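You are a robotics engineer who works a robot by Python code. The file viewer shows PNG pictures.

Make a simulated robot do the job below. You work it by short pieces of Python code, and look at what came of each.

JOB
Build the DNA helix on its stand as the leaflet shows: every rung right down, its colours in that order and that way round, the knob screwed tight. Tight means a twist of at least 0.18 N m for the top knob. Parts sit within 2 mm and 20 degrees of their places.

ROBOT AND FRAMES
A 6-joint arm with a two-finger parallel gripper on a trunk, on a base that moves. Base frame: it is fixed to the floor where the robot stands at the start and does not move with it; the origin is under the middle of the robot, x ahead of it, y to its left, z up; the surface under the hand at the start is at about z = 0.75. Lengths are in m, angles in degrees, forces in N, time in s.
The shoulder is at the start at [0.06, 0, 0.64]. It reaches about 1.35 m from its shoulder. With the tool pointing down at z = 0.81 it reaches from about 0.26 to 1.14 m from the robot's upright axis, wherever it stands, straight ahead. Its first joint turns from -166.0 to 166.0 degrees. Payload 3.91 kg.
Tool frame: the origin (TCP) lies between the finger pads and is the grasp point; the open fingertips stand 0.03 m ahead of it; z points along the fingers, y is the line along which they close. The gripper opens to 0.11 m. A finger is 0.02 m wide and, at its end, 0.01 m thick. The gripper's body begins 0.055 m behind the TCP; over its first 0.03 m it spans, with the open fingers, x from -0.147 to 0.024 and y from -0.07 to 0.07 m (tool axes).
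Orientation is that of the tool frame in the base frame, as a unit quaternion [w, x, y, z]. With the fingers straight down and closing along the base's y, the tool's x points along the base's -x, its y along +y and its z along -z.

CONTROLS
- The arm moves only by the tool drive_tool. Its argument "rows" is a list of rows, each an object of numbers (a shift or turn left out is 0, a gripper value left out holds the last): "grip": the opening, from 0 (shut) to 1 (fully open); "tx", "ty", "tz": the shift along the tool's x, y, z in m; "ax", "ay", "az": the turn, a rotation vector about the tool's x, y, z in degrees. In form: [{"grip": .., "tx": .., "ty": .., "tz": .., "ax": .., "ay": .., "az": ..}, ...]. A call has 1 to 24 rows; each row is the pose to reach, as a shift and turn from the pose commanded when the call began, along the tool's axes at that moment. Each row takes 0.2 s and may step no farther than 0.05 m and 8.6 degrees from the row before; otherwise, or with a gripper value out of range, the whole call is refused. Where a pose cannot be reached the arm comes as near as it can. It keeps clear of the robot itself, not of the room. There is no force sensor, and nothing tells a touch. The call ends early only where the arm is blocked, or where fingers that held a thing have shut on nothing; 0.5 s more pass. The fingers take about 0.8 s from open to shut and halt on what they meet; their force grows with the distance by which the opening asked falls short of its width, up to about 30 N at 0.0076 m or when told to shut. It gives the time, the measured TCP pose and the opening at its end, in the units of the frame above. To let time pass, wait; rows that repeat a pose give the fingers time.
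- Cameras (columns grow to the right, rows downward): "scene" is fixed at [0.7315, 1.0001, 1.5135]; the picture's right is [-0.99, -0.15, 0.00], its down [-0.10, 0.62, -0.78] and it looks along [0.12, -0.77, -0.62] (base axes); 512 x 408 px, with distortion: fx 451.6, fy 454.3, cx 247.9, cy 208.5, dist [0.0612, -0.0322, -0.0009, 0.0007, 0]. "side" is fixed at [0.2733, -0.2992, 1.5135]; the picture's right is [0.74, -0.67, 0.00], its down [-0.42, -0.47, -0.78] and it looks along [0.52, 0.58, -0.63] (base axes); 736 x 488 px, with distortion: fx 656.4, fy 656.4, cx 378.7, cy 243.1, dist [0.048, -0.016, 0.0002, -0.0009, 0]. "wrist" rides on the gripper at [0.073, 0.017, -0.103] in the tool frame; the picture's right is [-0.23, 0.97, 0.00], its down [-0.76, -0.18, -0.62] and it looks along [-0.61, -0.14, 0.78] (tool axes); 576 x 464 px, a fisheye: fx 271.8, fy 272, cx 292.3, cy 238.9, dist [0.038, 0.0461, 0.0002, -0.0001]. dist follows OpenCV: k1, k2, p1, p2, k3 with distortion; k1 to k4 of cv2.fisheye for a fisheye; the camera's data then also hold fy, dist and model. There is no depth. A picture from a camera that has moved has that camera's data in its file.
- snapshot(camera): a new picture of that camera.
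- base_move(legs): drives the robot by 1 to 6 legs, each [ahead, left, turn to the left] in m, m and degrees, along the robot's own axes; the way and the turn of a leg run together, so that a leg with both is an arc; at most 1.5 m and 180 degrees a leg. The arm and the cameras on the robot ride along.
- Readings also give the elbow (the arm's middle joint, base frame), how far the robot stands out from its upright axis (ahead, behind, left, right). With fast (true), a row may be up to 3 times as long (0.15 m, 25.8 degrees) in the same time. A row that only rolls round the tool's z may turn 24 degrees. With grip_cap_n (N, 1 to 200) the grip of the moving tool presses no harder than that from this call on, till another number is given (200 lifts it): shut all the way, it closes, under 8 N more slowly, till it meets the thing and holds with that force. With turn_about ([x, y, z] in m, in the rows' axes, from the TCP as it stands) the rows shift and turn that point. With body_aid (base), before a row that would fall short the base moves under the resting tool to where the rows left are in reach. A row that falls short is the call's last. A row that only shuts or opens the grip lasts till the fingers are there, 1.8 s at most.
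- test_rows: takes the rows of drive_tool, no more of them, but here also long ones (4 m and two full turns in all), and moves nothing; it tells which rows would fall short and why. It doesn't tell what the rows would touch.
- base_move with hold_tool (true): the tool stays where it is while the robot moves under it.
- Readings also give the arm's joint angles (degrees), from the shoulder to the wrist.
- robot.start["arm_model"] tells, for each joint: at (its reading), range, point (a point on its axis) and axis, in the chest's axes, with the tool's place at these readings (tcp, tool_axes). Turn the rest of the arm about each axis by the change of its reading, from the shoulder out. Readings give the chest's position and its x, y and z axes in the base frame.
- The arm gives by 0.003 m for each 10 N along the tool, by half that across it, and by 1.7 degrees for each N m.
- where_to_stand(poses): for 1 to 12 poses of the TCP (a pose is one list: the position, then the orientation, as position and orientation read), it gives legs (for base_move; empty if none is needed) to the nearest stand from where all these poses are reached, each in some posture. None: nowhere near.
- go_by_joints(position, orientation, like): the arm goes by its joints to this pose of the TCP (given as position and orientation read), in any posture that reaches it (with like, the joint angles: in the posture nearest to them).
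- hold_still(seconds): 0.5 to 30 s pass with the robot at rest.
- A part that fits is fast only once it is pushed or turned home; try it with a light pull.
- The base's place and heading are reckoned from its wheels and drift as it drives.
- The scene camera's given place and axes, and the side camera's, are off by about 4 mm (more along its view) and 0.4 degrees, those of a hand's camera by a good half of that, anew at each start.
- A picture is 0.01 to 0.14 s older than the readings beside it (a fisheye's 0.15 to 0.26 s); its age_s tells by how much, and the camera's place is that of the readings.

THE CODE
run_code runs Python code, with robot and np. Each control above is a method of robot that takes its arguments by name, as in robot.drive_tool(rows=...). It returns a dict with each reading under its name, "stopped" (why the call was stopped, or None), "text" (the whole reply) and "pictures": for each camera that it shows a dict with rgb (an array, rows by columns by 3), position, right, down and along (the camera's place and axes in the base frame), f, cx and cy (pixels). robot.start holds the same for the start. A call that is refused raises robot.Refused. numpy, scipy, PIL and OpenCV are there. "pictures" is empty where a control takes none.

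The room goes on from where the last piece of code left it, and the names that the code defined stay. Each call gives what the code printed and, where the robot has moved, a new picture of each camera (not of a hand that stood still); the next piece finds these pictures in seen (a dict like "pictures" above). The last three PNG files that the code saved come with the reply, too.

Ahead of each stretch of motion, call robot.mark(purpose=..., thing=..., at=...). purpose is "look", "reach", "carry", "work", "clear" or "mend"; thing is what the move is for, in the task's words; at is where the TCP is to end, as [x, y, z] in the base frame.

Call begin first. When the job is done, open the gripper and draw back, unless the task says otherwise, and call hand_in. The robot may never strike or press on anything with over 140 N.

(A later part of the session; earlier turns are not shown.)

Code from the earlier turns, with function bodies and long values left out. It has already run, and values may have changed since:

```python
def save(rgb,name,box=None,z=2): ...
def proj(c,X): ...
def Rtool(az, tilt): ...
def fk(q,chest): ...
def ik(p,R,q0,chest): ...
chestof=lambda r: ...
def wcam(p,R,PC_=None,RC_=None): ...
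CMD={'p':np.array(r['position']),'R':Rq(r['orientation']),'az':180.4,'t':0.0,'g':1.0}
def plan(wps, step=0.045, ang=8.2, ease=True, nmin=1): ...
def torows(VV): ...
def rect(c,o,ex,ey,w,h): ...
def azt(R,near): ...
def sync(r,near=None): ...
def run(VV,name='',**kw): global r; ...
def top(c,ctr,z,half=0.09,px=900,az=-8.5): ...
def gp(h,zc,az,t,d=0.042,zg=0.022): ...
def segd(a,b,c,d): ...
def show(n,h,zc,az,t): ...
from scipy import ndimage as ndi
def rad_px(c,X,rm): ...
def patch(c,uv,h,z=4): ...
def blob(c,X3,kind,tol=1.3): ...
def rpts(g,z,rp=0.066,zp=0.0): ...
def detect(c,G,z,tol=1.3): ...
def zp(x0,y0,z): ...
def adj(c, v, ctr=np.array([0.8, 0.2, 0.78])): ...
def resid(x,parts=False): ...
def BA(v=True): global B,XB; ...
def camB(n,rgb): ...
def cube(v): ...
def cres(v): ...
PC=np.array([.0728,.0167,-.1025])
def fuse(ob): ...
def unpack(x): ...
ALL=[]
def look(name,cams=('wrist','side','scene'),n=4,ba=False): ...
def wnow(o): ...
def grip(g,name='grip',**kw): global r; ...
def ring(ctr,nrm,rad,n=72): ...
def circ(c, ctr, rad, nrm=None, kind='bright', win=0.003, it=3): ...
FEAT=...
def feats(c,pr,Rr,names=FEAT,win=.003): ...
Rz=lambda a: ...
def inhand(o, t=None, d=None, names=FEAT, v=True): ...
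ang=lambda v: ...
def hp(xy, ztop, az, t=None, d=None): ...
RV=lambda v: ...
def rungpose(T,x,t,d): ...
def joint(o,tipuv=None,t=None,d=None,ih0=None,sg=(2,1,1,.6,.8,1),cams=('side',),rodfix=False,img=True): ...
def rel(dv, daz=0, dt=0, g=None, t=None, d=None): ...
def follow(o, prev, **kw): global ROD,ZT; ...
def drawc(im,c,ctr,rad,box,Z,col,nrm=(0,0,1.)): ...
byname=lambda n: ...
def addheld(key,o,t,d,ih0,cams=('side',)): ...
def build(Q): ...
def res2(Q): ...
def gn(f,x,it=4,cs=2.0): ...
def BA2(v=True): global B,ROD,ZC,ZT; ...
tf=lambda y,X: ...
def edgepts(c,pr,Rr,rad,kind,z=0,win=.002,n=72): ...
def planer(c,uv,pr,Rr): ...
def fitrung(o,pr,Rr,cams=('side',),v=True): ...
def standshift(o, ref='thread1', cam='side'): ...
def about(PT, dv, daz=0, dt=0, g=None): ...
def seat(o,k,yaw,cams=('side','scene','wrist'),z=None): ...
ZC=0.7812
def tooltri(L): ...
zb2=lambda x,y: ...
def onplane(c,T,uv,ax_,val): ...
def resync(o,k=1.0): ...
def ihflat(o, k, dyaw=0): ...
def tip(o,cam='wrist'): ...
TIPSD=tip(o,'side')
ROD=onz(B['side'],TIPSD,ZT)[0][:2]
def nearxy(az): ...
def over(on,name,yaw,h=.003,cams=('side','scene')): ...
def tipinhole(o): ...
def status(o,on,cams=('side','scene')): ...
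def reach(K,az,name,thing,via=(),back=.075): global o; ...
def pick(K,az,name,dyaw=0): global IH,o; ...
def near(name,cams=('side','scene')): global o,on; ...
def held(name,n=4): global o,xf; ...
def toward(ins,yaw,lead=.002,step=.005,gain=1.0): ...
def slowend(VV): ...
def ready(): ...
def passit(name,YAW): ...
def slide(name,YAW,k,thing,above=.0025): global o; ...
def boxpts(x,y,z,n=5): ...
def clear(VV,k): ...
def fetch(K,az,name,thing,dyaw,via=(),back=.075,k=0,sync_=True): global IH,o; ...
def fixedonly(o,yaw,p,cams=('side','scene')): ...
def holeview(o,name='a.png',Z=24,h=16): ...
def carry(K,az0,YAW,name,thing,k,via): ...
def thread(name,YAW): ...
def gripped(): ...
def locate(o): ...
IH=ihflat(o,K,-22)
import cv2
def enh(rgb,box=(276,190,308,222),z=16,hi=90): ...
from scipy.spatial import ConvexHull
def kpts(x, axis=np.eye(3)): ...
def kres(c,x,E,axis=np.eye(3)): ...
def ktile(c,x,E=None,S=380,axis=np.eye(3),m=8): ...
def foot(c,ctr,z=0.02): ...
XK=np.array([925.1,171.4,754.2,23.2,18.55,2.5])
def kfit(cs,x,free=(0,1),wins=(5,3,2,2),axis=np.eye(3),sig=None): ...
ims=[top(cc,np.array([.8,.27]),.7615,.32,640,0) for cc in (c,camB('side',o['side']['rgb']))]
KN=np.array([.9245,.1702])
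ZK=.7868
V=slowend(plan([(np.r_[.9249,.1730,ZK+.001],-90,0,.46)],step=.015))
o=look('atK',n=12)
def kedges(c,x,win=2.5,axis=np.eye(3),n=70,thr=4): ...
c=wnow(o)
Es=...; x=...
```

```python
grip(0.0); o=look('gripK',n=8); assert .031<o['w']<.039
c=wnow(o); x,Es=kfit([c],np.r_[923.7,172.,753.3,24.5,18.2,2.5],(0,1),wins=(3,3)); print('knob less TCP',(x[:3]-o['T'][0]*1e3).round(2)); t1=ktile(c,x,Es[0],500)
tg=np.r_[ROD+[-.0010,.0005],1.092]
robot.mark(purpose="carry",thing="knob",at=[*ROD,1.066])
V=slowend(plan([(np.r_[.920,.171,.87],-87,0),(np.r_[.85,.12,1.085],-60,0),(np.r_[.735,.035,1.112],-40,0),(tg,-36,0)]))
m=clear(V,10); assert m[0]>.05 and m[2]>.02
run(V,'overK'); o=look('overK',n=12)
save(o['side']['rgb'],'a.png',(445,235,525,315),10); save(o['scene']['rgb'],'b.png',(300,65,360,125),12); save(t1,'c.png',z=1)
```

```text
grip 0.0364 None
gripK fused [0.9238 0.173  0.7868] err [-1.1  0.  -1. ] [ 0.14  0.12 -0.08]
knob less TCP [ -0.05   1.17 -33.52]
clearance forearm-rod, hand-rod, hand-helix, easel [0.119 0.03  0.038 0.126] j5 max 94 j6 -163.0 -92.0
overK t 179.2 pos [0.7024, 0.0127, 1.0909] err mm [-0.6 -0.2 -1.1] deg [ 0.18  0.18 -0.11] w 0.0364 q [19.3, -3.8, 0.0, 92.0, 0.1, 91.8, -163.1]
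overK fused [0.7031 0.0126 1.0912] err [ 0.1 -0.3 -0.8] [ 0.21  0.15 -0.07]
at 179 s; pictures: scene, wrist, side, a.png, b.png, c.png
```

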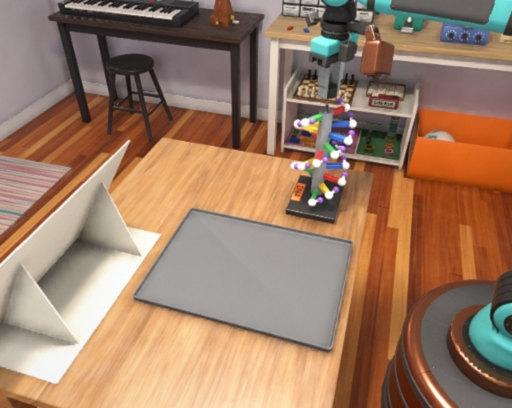

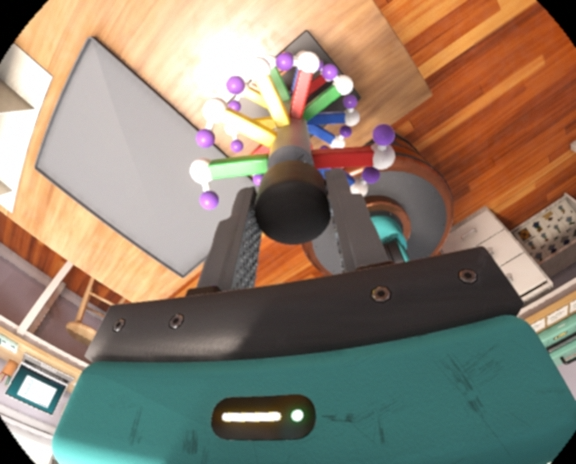

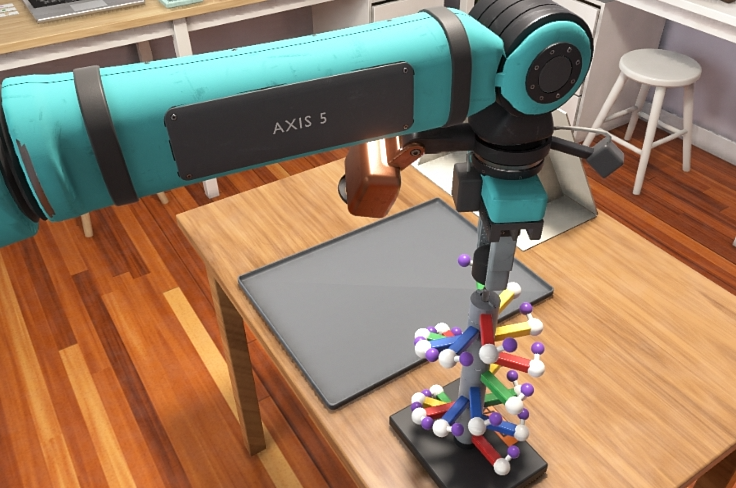

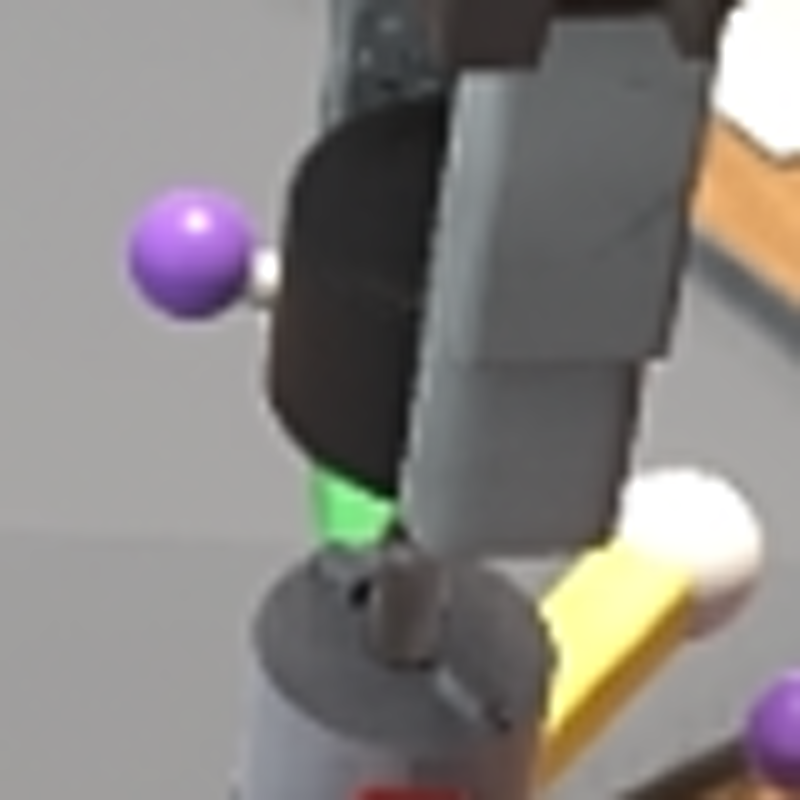

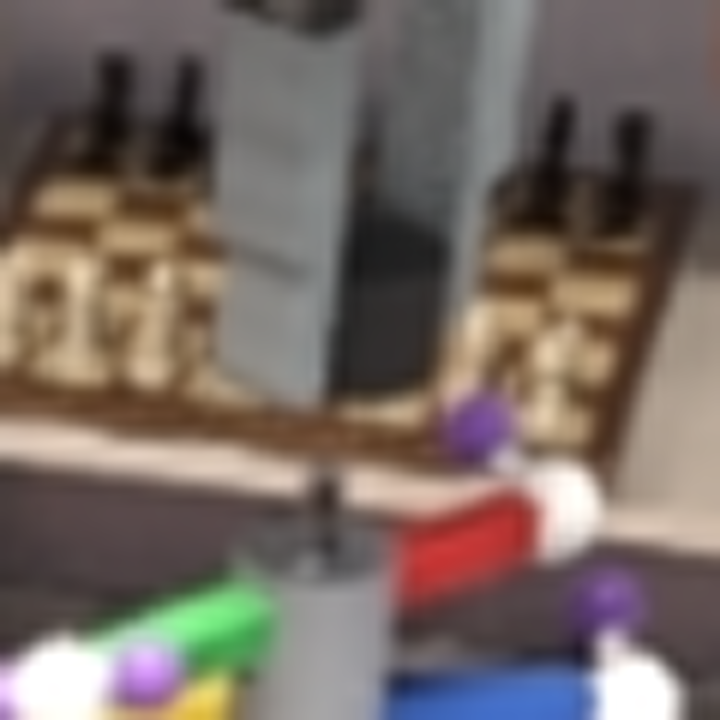

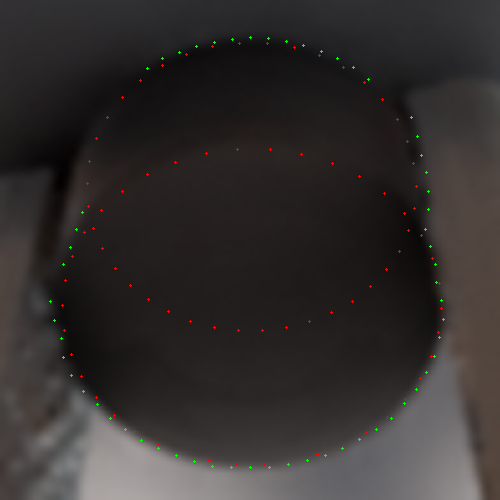

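```python
print(FEAT,B['zp'])
YW=[None,-98.6,-62.6,-26.6,9.4,-134.6,-98.6,-62.6,-26.6,9.4,-134.6]
def helixfit(o,ks=(10,9,8,7),verbose=True):
    # where the helix stands in the readings' frame, by the hand camera
    c=wnow(o); x=np.zeros(4)
    for w in (.004,.002):
        Fs={k:{a:b for a,b in feats(c,np.r_[ROD,ZC+.024*k-.0005]+x[:3]*1e-3,Rz(YW[k]+x[3]),['pf','pn'],w).items() if b[2]>.65} for k in ks}
        f=lambda x:np.concatenate([[x[2]/1.5,x[3]/2]]+[(proj(c,np.r_[ROD,ZC+.024*k-.0005]+x[:3]*1e-3+Rz(YW[k]+x[3])@FEAT[a][0]+[0,0,B['zp']])[0]-b[0])/.5 for k,F in Fs.items() for a,b in F.items()])
        x,sv=gn(f,x)
    if verbose: print('helix by wrist',{k:list(F) for k,F in Fs.items()},x.round(2),'+-',sv.round(2),'res',f(x).round(1))
    return x
hx=helixfit(o)
c=wnow(o); T=o['T']; AX=T[1]@np.diag([1,-1,-1.]); x0=np.r_[(T[0]+T[1]@[-.001,0,.0335])*1e3,25,18.3,2.5]
xw,Es=kfit([c],x0,(0,1,3),wins=(3,2.5,2.5),axis=AX); print('wrist knob',xw.round(2),'in tool',(T[1].T@(xw[:3]-T[0]*1e3)).round(2),'less rod',(xw[:2]-ROD*1e3-hx[:2]).round(2))
tl=[ktile(c,xw,Es[0],500,AX)]
x1=xw.copy(); x1[:3]-=hx[:3]; x1[4]=18.55
for n in ('side','scene'):
    cc=camB(n,o[n]['rgb']); E=kedges(cc,x1,2.5,AX,thr=12); tl.append(ktile(cc,x1,E,500,AX))
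    print(n,np.c_[np.degrees(np.arctan2(E[1][:,1],E[1][:,0])),kres(cc,x1,E,AX)].round(1).tolist())
save(np.hstack(tl),'a.png',z=1)
```

```text
{'hub': ([0, 0, 0], 0.016, 1, 'bright'), 'hole': ([0, 0, 0], 0.004, 1, 'dark'), 'pf': ([np.float64(0.06276973007548013), np.float64(0.02039512162874653), 0], 0.007, 0, 'p'), 'pn': ([np.float64(-0.06276973007548013), np.float64(-0.02039512162874653), 0], 0.007, 0, 'p'), 'wf': ([0.066, 0, -0.012], 0.0095, 0, 'bright'), 'wn': ([-0.066, 0, -0.012], 0.0095, 0, 'bright')} 0.000440988875588254
helix by wrist {10: ['pf', 'pn'], 9: ['pf', 'pn'], 8: ['pf'], 7: ['pf']} [-1.43  3.52  0.59  0.12] +- [0.18 0.2  0.46 0.15] res [ 0.4  0.1 -0.4  0.5  0.6 -0.   0.4 -0.2  0.1  0.1 -0.7  0.   0.  -0.8]
wrist knob [ 702.73   13.01 1057.72   25.58   18.3     2.5 ] in tool [-0.42 -0.08 33.5 ] less rod [ 0.13 -2.92]
side [[-176.3, -1.0], [-172.8, -1.3], [-172.8, -1.3], [-172.8, -1.5], [-172.8, -1.6], [-172.8, -1.3], [-172.8, -1.3], [-172.8, -1.5], [-172.8, -1.5], [-172.8, -1.3], [-172.8, -1.4], [-162.2, -1.3], [-148.7, -1.2], [-136.6, -1.1], [-126.0, -0.9], [-119.8, -1.1], [-111.6, -0.7], [-106.7, -0.6], [-102.1, -0.5], [-97.9, -0.9], [-14.0, -1.8], [-0.3, -1.5], [9.9, -1.4], [9.9, -1.1], [9.9, -1.3], [9.9, -1.4], [9.9, -1.1], [9.9, -1.2], [9.9, 0.9], [9.9, 1.0], [9.9, 0.8], [9.9, 0.6], [13.9, 0.9], [27.5, 0.4], [40.1, -0.6], [51.2, -1.8], [110.2, 1.2], [114.5, 1.0], [118.9, 1.0], [126.2, 0.9], [131.4, 0.6], [137.2, 0.3], [146.8, 0.2], [157.8, -0.2], [165.9, -0.6]]
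scene [[-79.5, 0.5], [-75.4, 0.7], [-72.4, 0.7], [-69.1, 0.8], [-63.2, 1.0], [-58.5, 0.9], [-45.9, 0.6], [-32.3, 0.4], [0.3, 0.3], [7.6, 0.3], [7.6, 0.2], [7.6, 0.2], [7.6, 0.2], [7.6, 0.2], [7.6, 0.1], [7.6, -1.4], [7.6, -1.4], [7.6, -0.0], [7.6, -0.0], [7.6, -0.1], [7.6, -0.1], [7.7, -0.1], [39.1, 0.0], [52.5, 0.3], [62.4, 0.4], [70.0, 0.3], [76.0, 0.3], [79.4, 0.4], [82.6, 0.4], [85.5, 0.4], [88.2, 0.5], [90.8, 0.6], [93.4, 0.6], [96.0, 0.5]]
at 179 s; pictures: a.png
```

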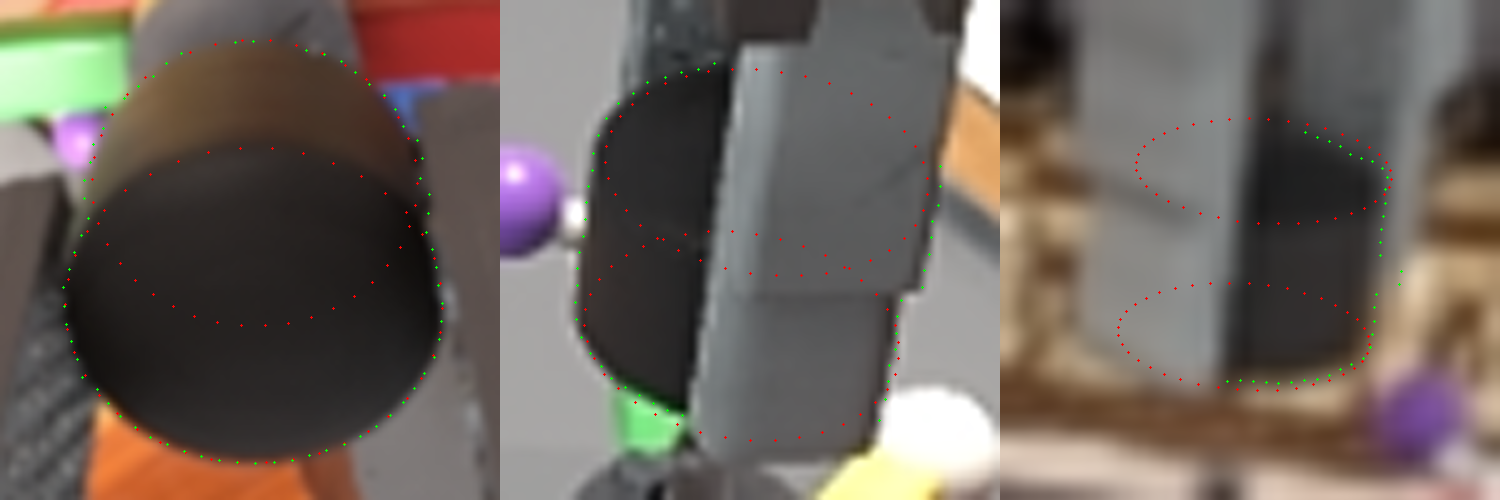

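```python
def kmeas(o,show=True,free=(0,1,2)):
    hx=helixfit(o,verbose=False); c=wnow(o); T=o['T']; AX=T[1]@np.diag([1,-1,-1.]); x0=np.r_[T[0]*1e3+T[1]@KT,25.5,18.3,2.5]
    xw,Es=kfit([c],x0,(0,1),wins=(3,2.5,2.5),axis=AX); it=T[1].T@(xw[:3]-T[0]*1e3)
    print(' helix',hx.round(2),'knob in tool',it.round(2),'less rod (wrist)',(xw[:2]-ROD*1e3-hx[:2]).round(2),'bottom %.1f (reading) %.1f (wrist)'%(xw[2],xw[2]-hx[2]))
    tl=[ktile(c,xw,Es[0],500,AX)]; x1=xw.copy(); x1[:2]-=hx[:2]; x1[:3]+=[-.3,.8,.3]; x1[3:5]=25,18.55
    cs=[camB(n,o[n]['rgb']) for n in ('side','scene')]
    # leave out edges that the near finger hides
    def vis(cc,E):
        ok=np.ones(len(E[0]),bool); s=np.sign((np.array(cc['position'])-T[0])@T[1][:,1]); w=o['w']/2
        P=np.array([[a,s*b,z] for a in(-.0125,.0125) for b in (w-.001,w+.014) for z in(-.06,.032)]); uv=proj(cc,x1[:3]*1e-3+(P-KT*1e-3)@T[1].T); Hq=ConvexHull(uv).equations
        ok=(E[0]@Hq[:,:2].T+Hq[:,2]).max(1)>0; return E[0][ok],E[1][ok]
    xs=x1.copy()
    for w in (2.5,2,1.6):
        Es=[vis(cc,kedges(cc,xs,w,AX,thr=9,n=90 if i==0 else 45)) for i,cc in enumerate(cs)]
        f=lambda y:np.concatenate([kres(cc,np.r_[y,xs[3:]],E,AX)/.5 for cc,E in zip(cs,Es)]+[(y-x1[:3])/3])
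        y,sv=gn(f,xs[:3]); xs[:3]=y
    print(' fixed: less rod',(xs[:2]-ROD*1e3).round(2),'bottom %.1f'%xs[2],'+-',sv.round(2),'n',[len(E[0]) for E in Es])
    tl+=[ktile(cc,xs,E,500,AX,m=14) for cc,E in zip(cs,Es)]
    if show: save(np.hstack(tl),'a.png',z=1)
    o['hx']=hx;o['kw']=xw;o['kf']=xs; return xw,xs
KT=np.array([-.6,-.05,33.5])
p=CMD['p'].copy(); run(slowend(plan([(p+[.0001,.0020,-.007],-36,0),(p+[.0001,.0020,-.017],-36,0)],step=.01)),'nearK'); o=look('nearK',n=12); kmeas(o);
```

```text
nearK t 180.1 pos [0.7026, 0.0152, 1.0747] err mm [-0.5  0.3 -0.3] deg [ 0.29  0.15 -0.11] w 0.0364 q [19.0, -4.1, 0.0, 94.0, 0.1, 90.1, -162.8]
nearK fused [0.7029 0.0158 1.075 ] err [-0.2  0.9  0. ] [ 0.24  0.09 -0.07]
 helix [-1.45  2.24 -0.65  0.12] knob in tool [-0.52 -0.07 33.5 ] less rod (wrist) [-0.09  1.65] bottom 1041.5 (reading) 1042.2 (wrist)
 fixed: less rod [0.44 2.23] bottom 1040.9 +- [0.23 0.2  0.25] n [35, 23]
at 180 s; pictures: scene, wrist, side, a.png
```

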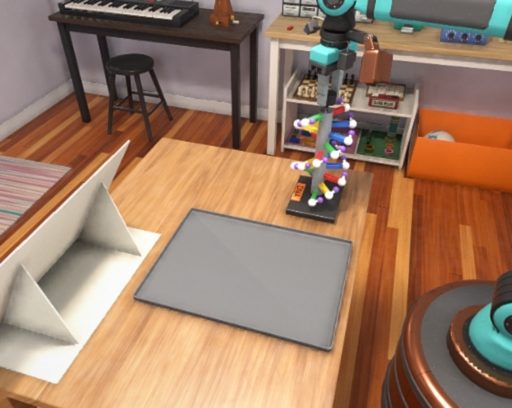

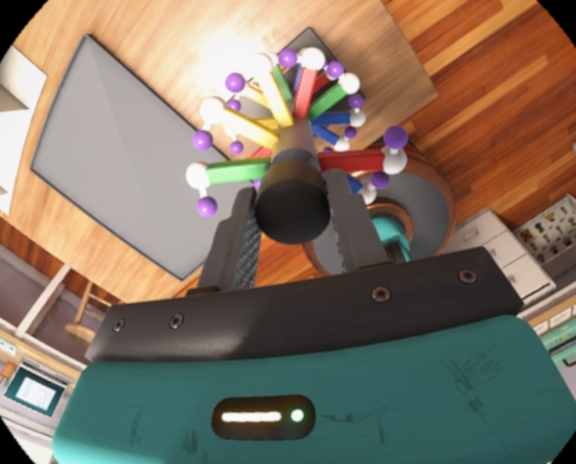

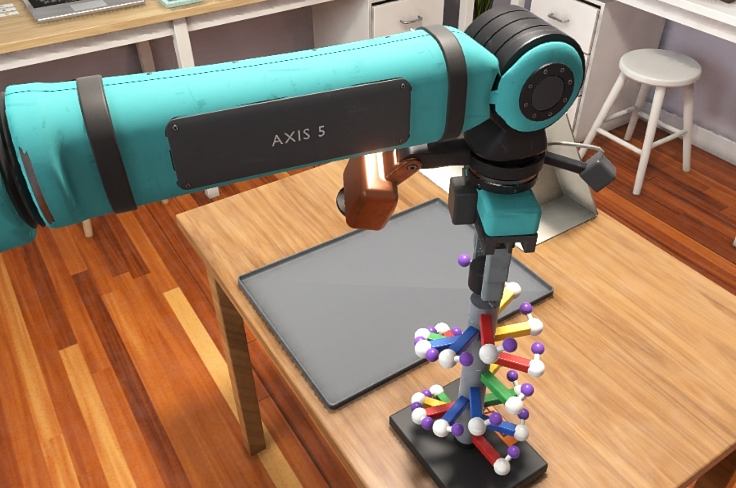

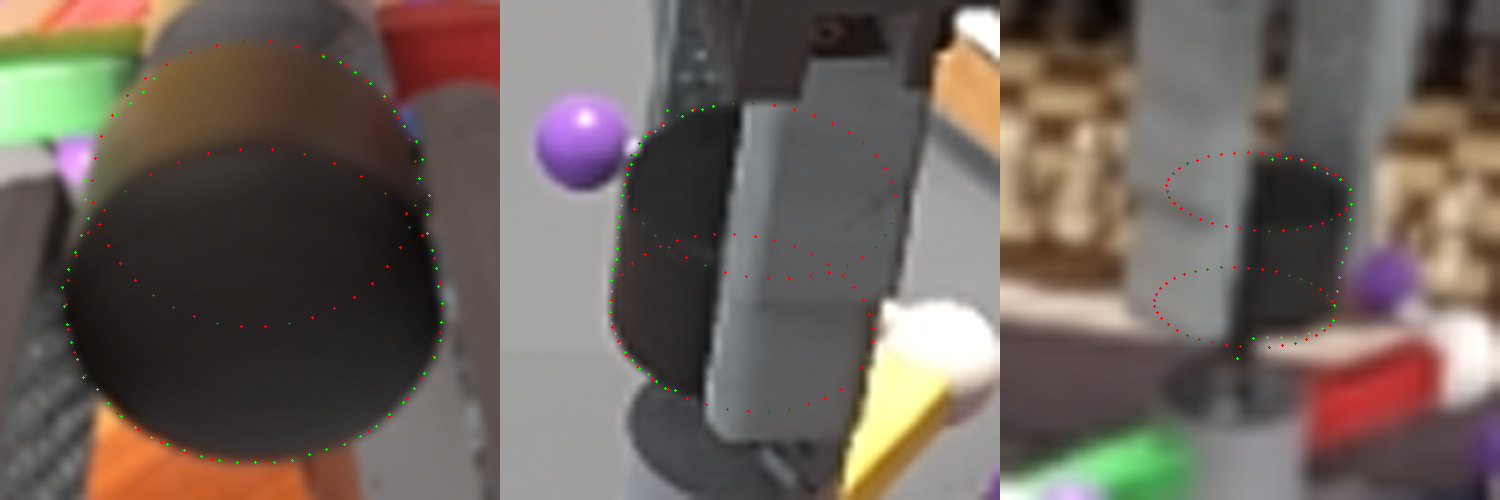

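```python
prev=None
for a in ALL:
    n=a['name']
    if n[-1] in '1' and not n.endswith('10'): prev=None; continue
    if prev is not None and np.linalg.norm(a['cmd']['p']-prev['cmd']['p'])<.06:
        u=Rz(-20.6 if 'K' not in n else 19.2)
        dc=u@(a['cmd']['p']-prev['cmd']['p'])*1e3; e=u@(a['T'][0]-a['cmd']['p'])*1e3; e0=u@(prev['T'][0]-prev['cmd']['p'])*1e3
        df=u@(a['fx'][:3]-prev['fx'][:3]) if 'fx' in a and 'fx' in prev else np.full(3,np.nan)
        print('%-9s'%n,'dcmd',dc.round(1),'dseen',df.round(1),'err',e0.round(1),'->',e.round(1),'j1',prev['q'][0],a['q'][0])
    prev=a
```

```text
level     dcmd [-3.4 -7.6  2.3] dseen [nan nan nan] err [ 0.   0.8 -0.8] -> [-0.9 -1.4 -1.4] j1 -8.6 -5.1
probe     dcmd [ 0.4  0.8 -3.6] dseen [nan nan nan] err [-0.9 -1.4 -1.4] -> [-1.  -0.7 -0.8] j1 -5.1 -4.8
probe2    dcmd [ -0.1   0.  -25. ] dseen [nan nan nan] err [-1.  -0.7 -0.8] -> [-1.3 -1.  -1.5] j1 -4.8 -4.7
probe3    dcmd [  0.1   0.3 -40. ] dseen [nan nan nan] err [-1.3 -1.  -1.5] -> [-1.5 -2.2 -0.7] j1 -4.7 -4.7
grip2     dcmd [ 24.9 -13.5 -34.5] dseen [nan nan nan] err [ 0.1  0.9 -1.5] -> [ 0.2 -0.6  2. ] j1 -34.0 -32.0
over2     dcmd [ 23.7 -28.6  -7.3] dseen [nan nan nan] err [-1.5 -0.9  0.2] -> [-0.6 -1.3  1.6] j1 -16.3 -13.0
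thread2   dcmd [ -0.5  -0.1 -28.5] dseen [nan nan nan] err [-0.6 -1.3  1.6] -> [-0.7 -0.6  4.2] j1 -13.0 -13.1
thread2b  dcmd [ 0.4  1.1 -1. ] dseen [nan nan nan] err [-0.7 -0.6  4.2] -> [ 0.2 -0.8  2.8] j1 -13.1 -13.1
slide2a   dcmd [ -0.5  -0.  -30. ] dseen [nan nan nan] err [ 0.2 -0.8  2.8] -> [ 0.9 -0.5  2.7] j1 -13.1 -13.1
rel2      dcmd [0. 0. 0.] dseen [nan nan nan] err [ 0.7 -1.7  2.2] -> [-1.1 -0.5  2.1] j1 -13.2 -13.3
grip3     dcmd [ 14.1 -12.2 -35.7] dseen [nan nan nan] err [ 1.7 -1.6 -0.9] -> [-0.8 -1.2  0.6] j1 -20.7 -20.1
over3     dcmd [  1.9 -29.7  -7.9] dseen [nan nan nan] err [ 0.3 -1.1 -1. ] -> [-1.1 -1.2  0.1] j1 -10.8 -7.8
over3b    dcmd [0. 0. 0.] dseen [nan nan nan] err [-1.1 -1.2  0.1] -> [-1.1 -1.1  0.3] j1 -7.8 -7.8
thread3   dcmd [ -0.6   3.1 -21.3] dseen [nan nan nan] err [-1.1 -1.1  0.3] -> [ 0.5 -1.4  1.7] j1 -7.8 -8.1
pass3     dcmd [ -0.2  -0.3 -10.6] dseen [ -0.1  -0.1 -10.7] err [ 0.5 -1.4  1.7] -> [ 0.8 -0.6  1.7] j1 -8.1 -8.1
rel3      dcmd [0. 0. 0.] dseen [nan nan nan] err [ 0.6  0.1 -0.2] -> [ 0.5  0.6 -0.3] j1 -8.1 -8.2
thread4   dcmd [ -0.3   1.5 -23.2] dseen [  0.2   1.8 -22.3] err [-0.9 -0.5  0.3] -> [ 0.1 -0.8  1.3] j1 -6.8 -7.0
pass4     dcmd [-0.5 -0.3 -9.4] dseen [ 0.2  0.6 -9.1] err [ 0.1 -0.8  1.3] -> [ 0.4 -1.4 -0.3] j1 -7.0 -6.9
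rel4      dcmd [0. 0. 0.] dseen [nan nan nan] err [ 0.3 -1.3  1. ] -> [-0.1 -1.4 -0. ] j1 -6.8 -6.8
thread5   dcmd [ -0.3   0.  -24.3] dseen [ -0.4  -0.3 -24.1] err [-0.   0.7  0.9] -> [-0.1  0.5  1.1] j1 -5.1 -5.1
pass5     dcmd [ 0.1  0.2 -8.7] dseen [  0.4   1.  -10.2] err [-0.1  0.5  1.1] -> [-0.6 -0.2  1.1] j1 -5.1 -5.1
rel5      dcmd [0. 0. 0.] dseen [nan nan nan] err [-0.8  0.1  0.7] -> [-0.6 -1.  -0.2] j1 -5.0 -5.0
thread6   dcmd [ -0.5  -0.4 -26.2] dseen [ -0.2   0.1 -27.2] err [-0.2  0.2  1.9] -> [ 1.4 -0.2  1.7] j1 -6.9 -6.8
pass6     dcmd [-0.1 -0.  -7.6] dseen [ 0.2  0.2 -7.6] err [ 1.4 -0.2  1.7] -> [1.2 1.2 0.9] j1 -6.8 -6.9
rel6      dcmd [0. 0. 0.] dseen [nan nan nan] err [-0.4  1.2  1.2] -> [-0.4  1.6  1. ] j1 -6.9 -6.9
thread7   dcmd [ -1.6   1.4 -22.8] dseen [ -2.    1.  -22.1] err [ 0.5 -0.6 -0.7] -> [ 1.1 -1.5  0.7] j1 -7.9 -8.1
pass7     dcmd [ 0.4  0.3 -9.2] dseen [ -0.2   0.  -10.2] err [ 1.1 -1.5  0.7] -> [ 0.2 -1.6 -0.1] j1 -8.1 -8.1
rel7      dcmd [0. 0. 0.] dseen [nan nan nan] err [ 0.  -0.9  1.6] -> [ 0.5 -0.7  0.7] j1 -8.1 -8.2
thread8   dcmd [ -1.2   0.5 -23.6] dseen [ -1.3  -0.3 -22.9] err [-0.2 -0.4 -0.6] -> [-0.1 -0.8  0.7] j1 -7.7 -7.7
pass8     dcmd [ 0.1  0.7 -9.2] dseen [ 0.   1.  -9.4] err [-0.1 -0.8  0.7] -> [ 0.4 -0.7 -0.4] j1 -7.7 -7.8
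rel8      dcmd [0. 0. 0.] dseen [nan nan nan] err [ 0.1 -0.4  1.5] -> [-0.1  0.8  1.1] j1 -7.8 -7.9
thread9   dcmd [ -0.1   1.6 -22.1] dseen [  0.6   1.9 -20.7] err [-1.  -1.2 -1.4] -> [-0.2 -1.8  0.1] j1 -3.0 -3.1
pass9     dcmd [-0.7 -0.3 -9.9] dseen [-0.4 -0.3 -5.5] err [-0.2 -1.8  0.1] -> [-0.5 -1.2  4.5] j1 -3.1 -3.2
pass9b    dcmd [-1.  -0.4 -1. ] dseen [-0.9  0.6 -0. ] err [-0.5 -1.2  4.5] -> [ 0.3 -0.4  5.5] j1 -3.2 -3.1
pass9c    dcmd [-0.2 -1.4  1.5] dseen [ 0.3 -0.8 -3.7] err [ 0.3 -0.4  5.5] -> [ 0.3  0.2 -1. ] j1 -3.1 -3.0
slide9    dcmd [  0.2   0.3 -37.4] dseen [  0.9  -0.3 -37.6] err [ 0.3  0.2 -1. ] -> [1.1 0.  0.2] j1 -3.0 -3.0
rel9      dcmd [0. 0. 0.] dseen [nan nan nan] err [1.1 0.  0.2] -> [ 2.1 -0.6 -0.2] j1 -3.0 -3.0
thread10  dcmd [  1.2  -0.2 -23.2] dseen [  1.5  -0.5 -22.9] err [-1.4  0.9 -0.5] -> [-1.8  0.1  0.2] j1 -2.4 -2.3
pass10    dcmd [-0.3  0.2 -8.9] dseen [ 0.2  0.3 -4.7] err [-1.8  0.1  0.2] -> [-0.6  0.4  4.3] j1 -2.3 -2.4
caught10  dcmd [0. 0. 0.] dseen [-0.  0.  0.] err [-0.6  0.4  4.3] -> [-0.6  0.4  4.3] j1 -2.4 -2.4
pass10b   dcmd [-0.6 -0.8  0. ] dseen [-0.3 -0.3 -4.5] err [-0.6  0.4  4.3] -> [-0.2  0.3 -0.3] j1 -2.4 -2.2
slide10   dcmd [ -0.1   0.2 -13.2] dseen [ -0.4  -0.4 -13.1] err [-0.2  0.3 -0.3] -> [-0.4  0.4 -0.2] j1 -2.2 -2.2
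rel10     dcmd [0. 0. 0.] dseen [nan nan nan] err [-0.4  0.4 -0.2] -> [-0.7 -1.6 -0.3] j1 -2.2 -2.2
atK       dcmd [ -0.5   2.8 -27. ] dseen [nan nan nan] err [-0.4 -1.1 -1.4] -> [-1.1 -1.3 -1.1] j1 2.0 1.8
gripK     dcmd [0. 0. 0.] dseen [nan nan nan] err [-1.1 -1.3 -1.1] -> [-1.  -0.3 -1. ] j1 1.8 1.7
nearK     dcmd [ -0.6   1.9 -17. ] dseen [nan nan nan] err [ 0.2 -0.3 -0.8] -> [-0.5  0.8  0. ] j1 19.3 19.0
at 180 s; pictures: none, as the robot has not moved
```

```python
p=CMD['p'].copy(); run(plan([(p+[-.0002,-.0016,-.001],-36,0),(p+[-.0002,-.0016,-.0062],-36,0)],step=.003),'onK'); o=look('onK',n=12); kmeas(o); standshift(o,'base3')
```

```text
onK t 181.2 pos [0.7021, 0.0144, 1.0682] err mm [-0.8  1.1 -0.6] deg [ 0.29  0.15 -0.11] w 0.0364 q [19.1, -4.1, 0.0, 94.6, 0.1, 89.4, -163.0]
onK fused [0.7024 0.0141 1.0685] err [-0.5  0.8 -0.3] [ 0.24  0.15 -0.11]
 helix [-1.87  2.58  0.66  0.06] knob in tool [-0.47 -0.03 33.5 ] less rod (wrist) [-0.18 -0.48] bottom 1035.0 (reading) 1034.3 (wrist)
 fixed: less rod [0.52 0.25] bottom 1034.6 +- [0.24 0.21 0.27] n [34, 21]
stand shift mm [ 0.04 -0.12] turn 0.07
at 181 s; pictures: scene, wrist, side, a.png
```

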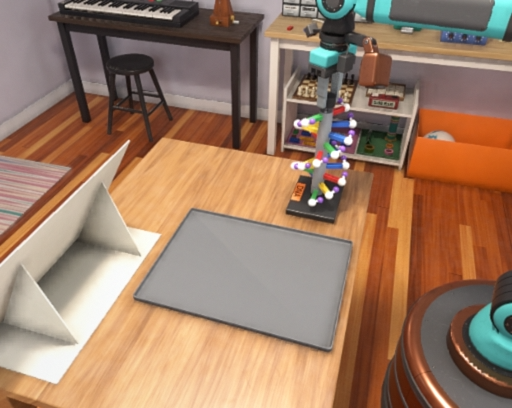

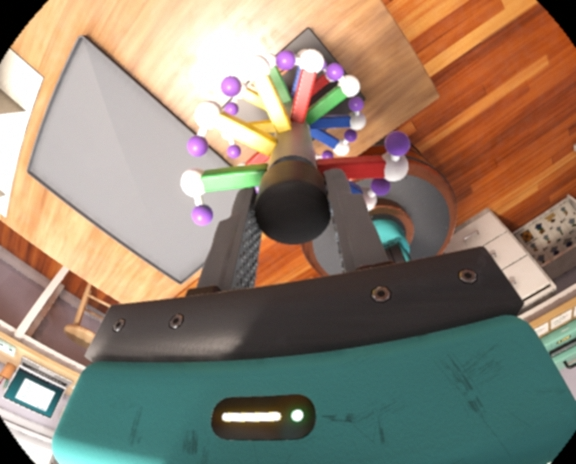

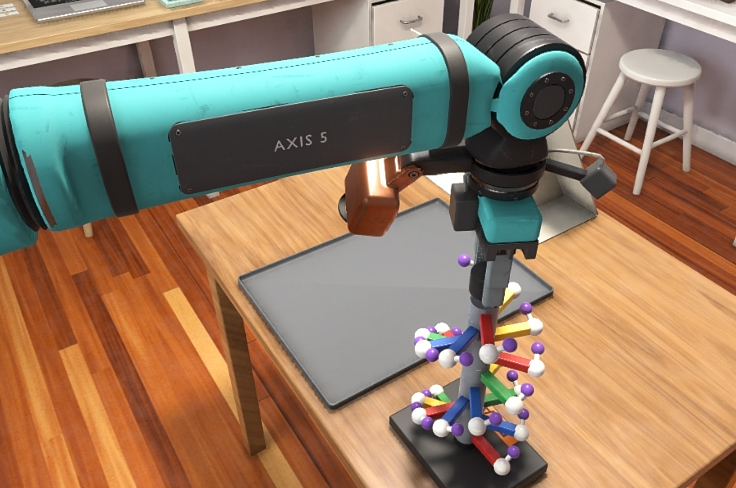

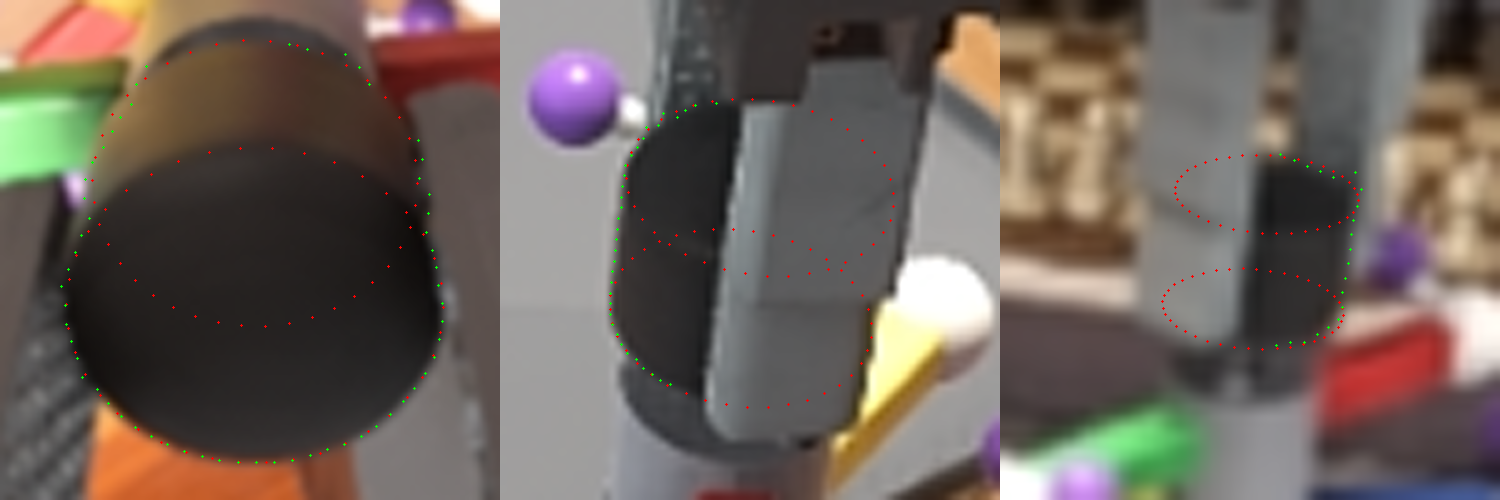

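```python
p=CMD['p'].copy(); run(plan([(p+[0,0,-.0055],-36,0)],step=.003),'onK2'); o=look('onK2',n=12); kmeas(o); standshift(o,'base3')
```

```text
onK2 t 182.0 pos [0.702, 0.0127, 1.0635] err mm [-0.9 -0.6  0.2] deg [ 0.29  0.15 -0.11] w 0.0364 q [19.2, -4.1, 0.0, 95.2, 0.2, 88.9, -163.0]
onK2 fused [0.7024 0.0135 1.0627] err [-0.6  0.2 -0.6] [ 0.28  0.12 -0.12]
 helix [-1.55  1.6  -1.2   0.06] knob in tool [-0.43 -0.03 33.5 ] less rod (wrist) [-0.52 -0.05] bottom 1029.2 (reading) 1030.4 (wrist)
 fixed: less rod [0.62 0.46] bottom 1028.7 +- [0.24 0.21 0.27] n [31, 21]
stand shift mm [ 0.04 -0.12] turn 0.07
at 182 s; pictures: scene, wrist, side, a.png
```

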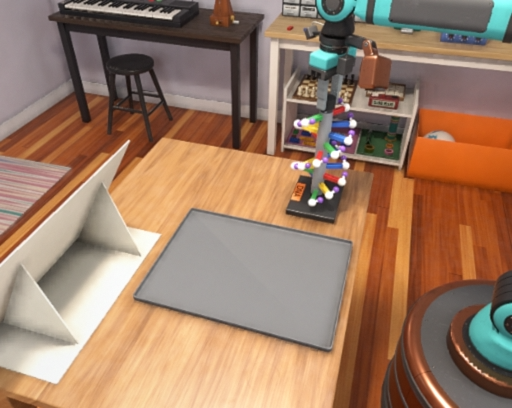

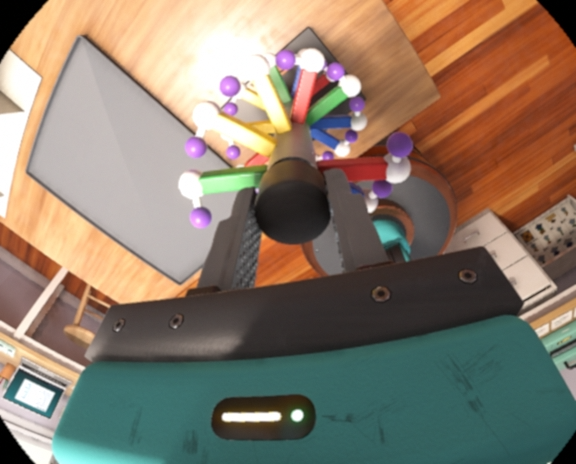

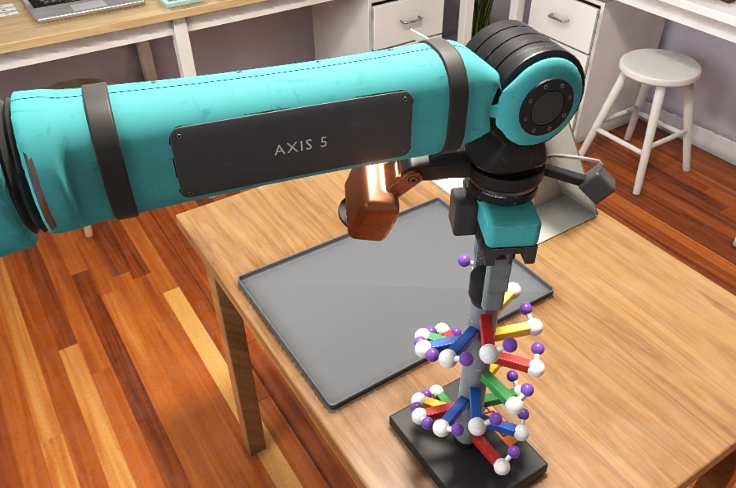

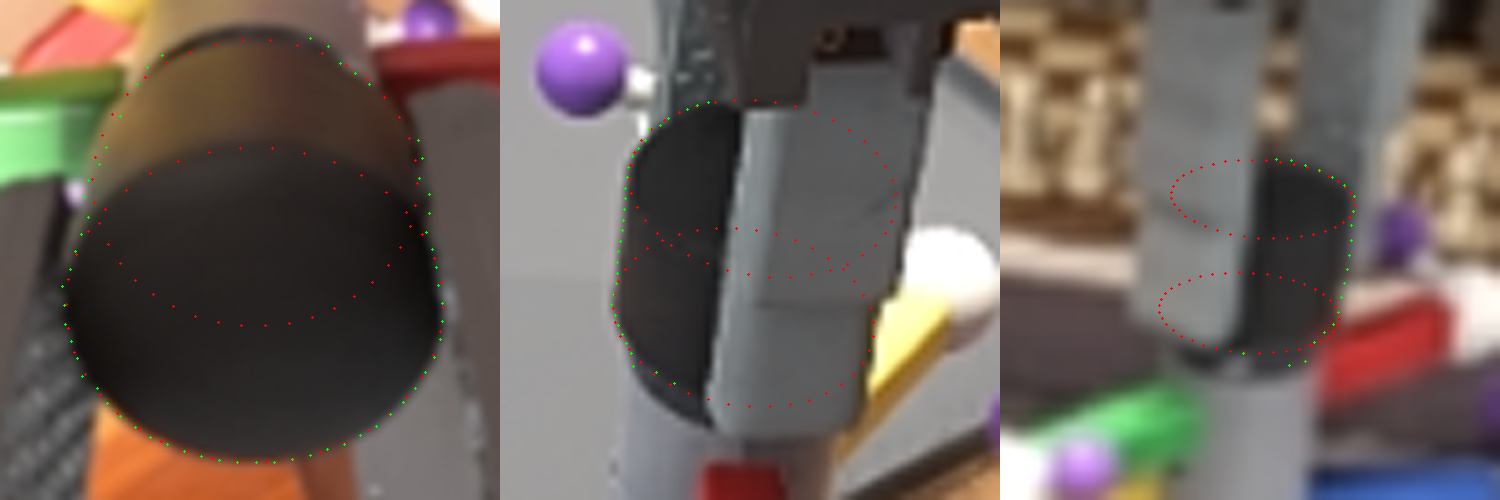

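```python
p=CMD['p'].copy(); robot.mark(purpose="carry",thing="knob",at=list(p+[0,0,-.0045]))
run(plan([(p+[0,0,-.0045],-36,0)],step=.003),'onK3'); o=look('onK3',n=12); kmeas(o); standshift(o,'base3')
```

```text
onK3 t 182.6 pos [0.7021, 0.0144, 1.0598] err mm [-0.8  1.1  1. ] deg [ 0.04  0.11 -0.11] w 0.0364 q [19.1, -4.1, 0.0, 95.6, 0.1, 88.5, -163.0]
onK3 fused [0.7024 0.014  1.0597] err [-0.5  0.7  0.9] [ 0.11  0.09 -0.1 ]
 helix [-1.44  2.47 -0.77  0.11] knob in tool [-0.49  0.02 33.5 ] less rod (wrist) [-0.6  -0.49] bottom 1026.2 (reading) 1027.0 (wrist)
 fixed: less rod [0.93 0.93] bottom 1024.5 +- [0.22 0.19 0.24] n [36, 24]
stand shift mm [ 0.02 -0.11] turn 0.06
at 183 s; pictures: scene, wrist, side, a.png
```

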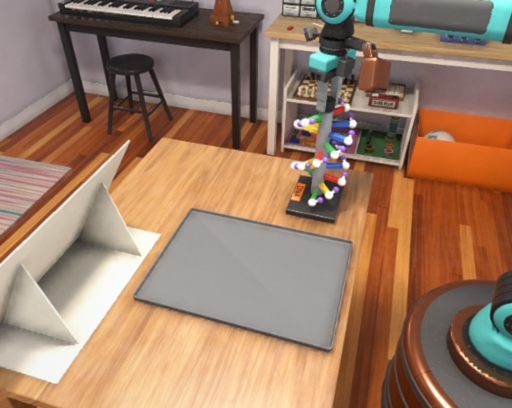

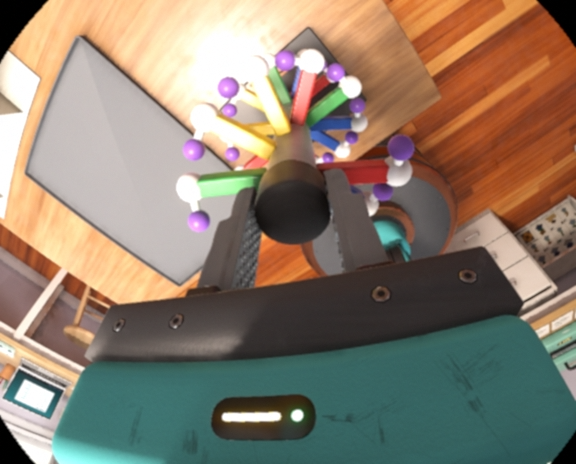

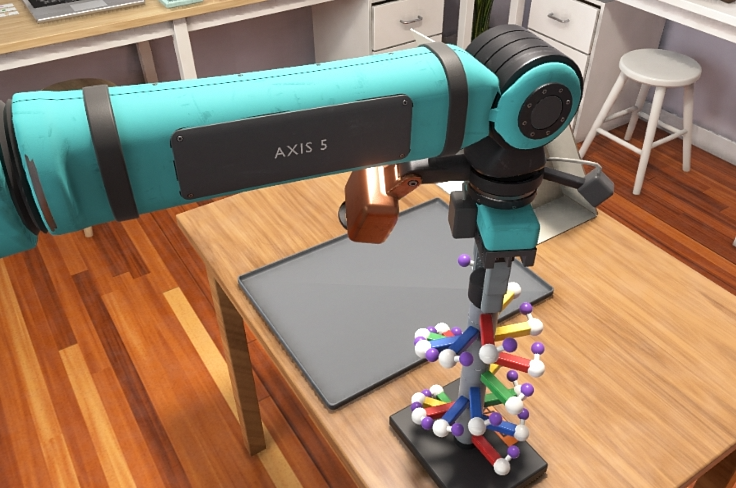

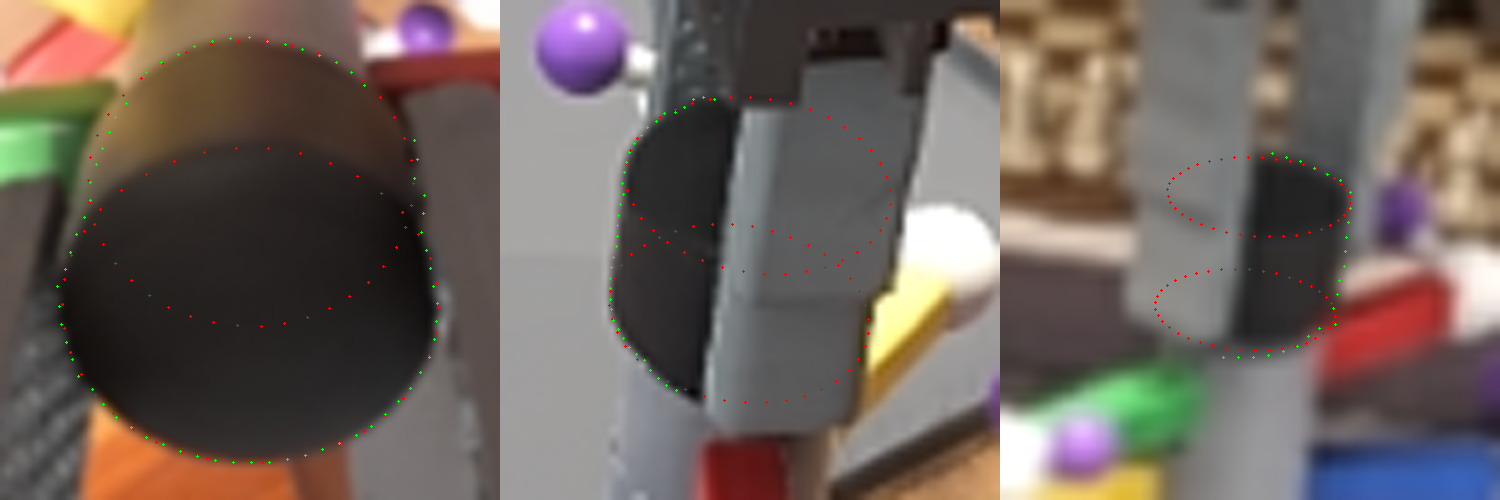

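```python
def track(a,b,box,cam='side',init=(0,0)):
    A=a[cam]['rgb'].astype(np.float32).mean(2); C=b[cam]['rgb'].astype(np.float32).mean(2); t=np.ascontiguousarray(A[box[1]:box[3],box[0]:box[2]])
    M=np.array([[1,0,box[0]+init[0]],[0,1,box[1]+init[1]]],np.float32); cc,M=cv2.findTransformECC(t,C,M,cv2.MOTION_TRANSLATION,(3,200,1e-7),None,3); return M[:,2]-box[:2],round(cc,3)
cs=camB('side',o['side']['rgb']); Pq=np.r_[ROD+[-.02,-.025],1.1]; print('px per mm down',proj(cs,Pq-[0,0,.001])-proj(cs,Pq))
for a,b in (('nearK','onK'),('onK','onK2'),('onK2','onK3')): print(a,b,track(byname(a),byname(b),(485,225,522,262),init=(0,4)))
T=[]
for n in ('base3','onK','onK2','onK3'):
    a=byname(n); box=(312,84,344,124); Z=12; im=cv2.resize(np.ascontiguousarray(a['scene']['rgb'][box[1]:box[3],box[0]:box[2]]),None,fx=Z,fy=Z,interpolation=cv2.INTER_CUBIC); im=((im/255.)**.7*255).astype(np.uint8); im2=im.copy()
    drawc(im2,camB('scene',a['scene']['rgb']),np.r_[ROD,1.0206],.015,box,Z,(255,0,0)); T.append(np.vstack([im,im2]))
save(np.hstack(T),'a.png',z=1)
```

```text
px per mm down [[-0.1214  0.794 ]]
nearK onK (array([0.7731, 6.8829]), 0.912)
onK onK2 (array([-0.6073,  4.4821]), 0.953)
onK2 onK3 (array([-0.7378,  2.8389]), 0.965)
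at 183 s; pictures: a.png
```

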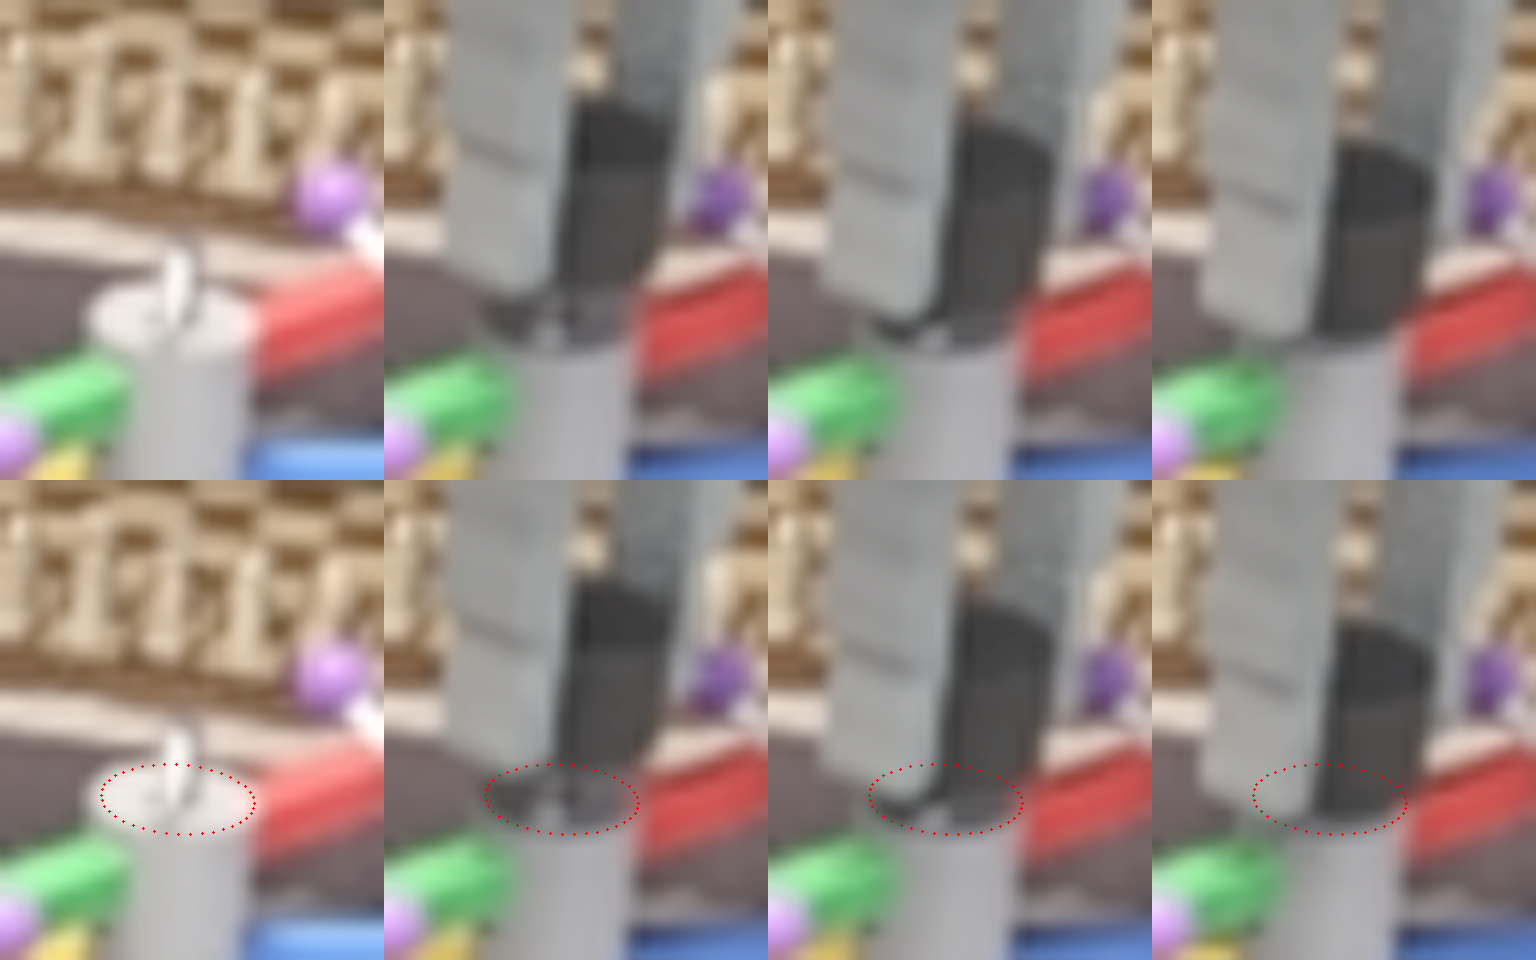

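```python
def screw(daz,dz,step=8.2,ecc=(-.0004,0),lead=0):
    n=int(np.ceil(abs(daz)/step)); PT=np.array([*ecc,0.]); m=CMD['p']+CMD['R']@PT; V=[]
    for i in range(1,n+1):
        az=CMD['az']+daz*i/n; V.append(np.r_[m+[0,0,dz*i/n+lead]-Rtool(az,CMD['t'])@PT,az,CMD['t'],CMD['g']])
    return np.array(V)
robot.mark(purpose="work",thing="knob",at=list(CMD['p']+[0,0,-.003]))
run(screw(-108,-.0006,lead=-.0008),'s1a',grip_cap_n=6); o=look('s1a',n=12); kmeas(o); standshift(o,'base3')
```

```text
s1a t 185.8 pos [0.702, 0.0135, 1.0595] err mm [-0.3  0.2  2.1] deg [ 0.04 -0.11 -0.11] w 0.0369 q [19.1, -4.3, 0.0, 95.8, 0.1, 88.3, -54.9]
s1a fused [0.7019 0.0135 1.0589] err [-0.4  0.2  1.5] [ 0.04 -0.15 -0.09]
 helix [-1.47  1.26  1.01 -1.97] knob in tool [-0.48 -0.08 33.5 ] less rod (wrist) [-0.12  0.1 ] bottom 1025.4 (reading) 1024.4 (wrist)
 fixed: less rod [0.13 0.84] bottom 1024.2 +- [0.21 0.17 0.23] n [70, 25]
stand shift mm [ 0.02 -0.23] turn 0.08
at 186 s; pictures: scene, wrist, side, a.png
```

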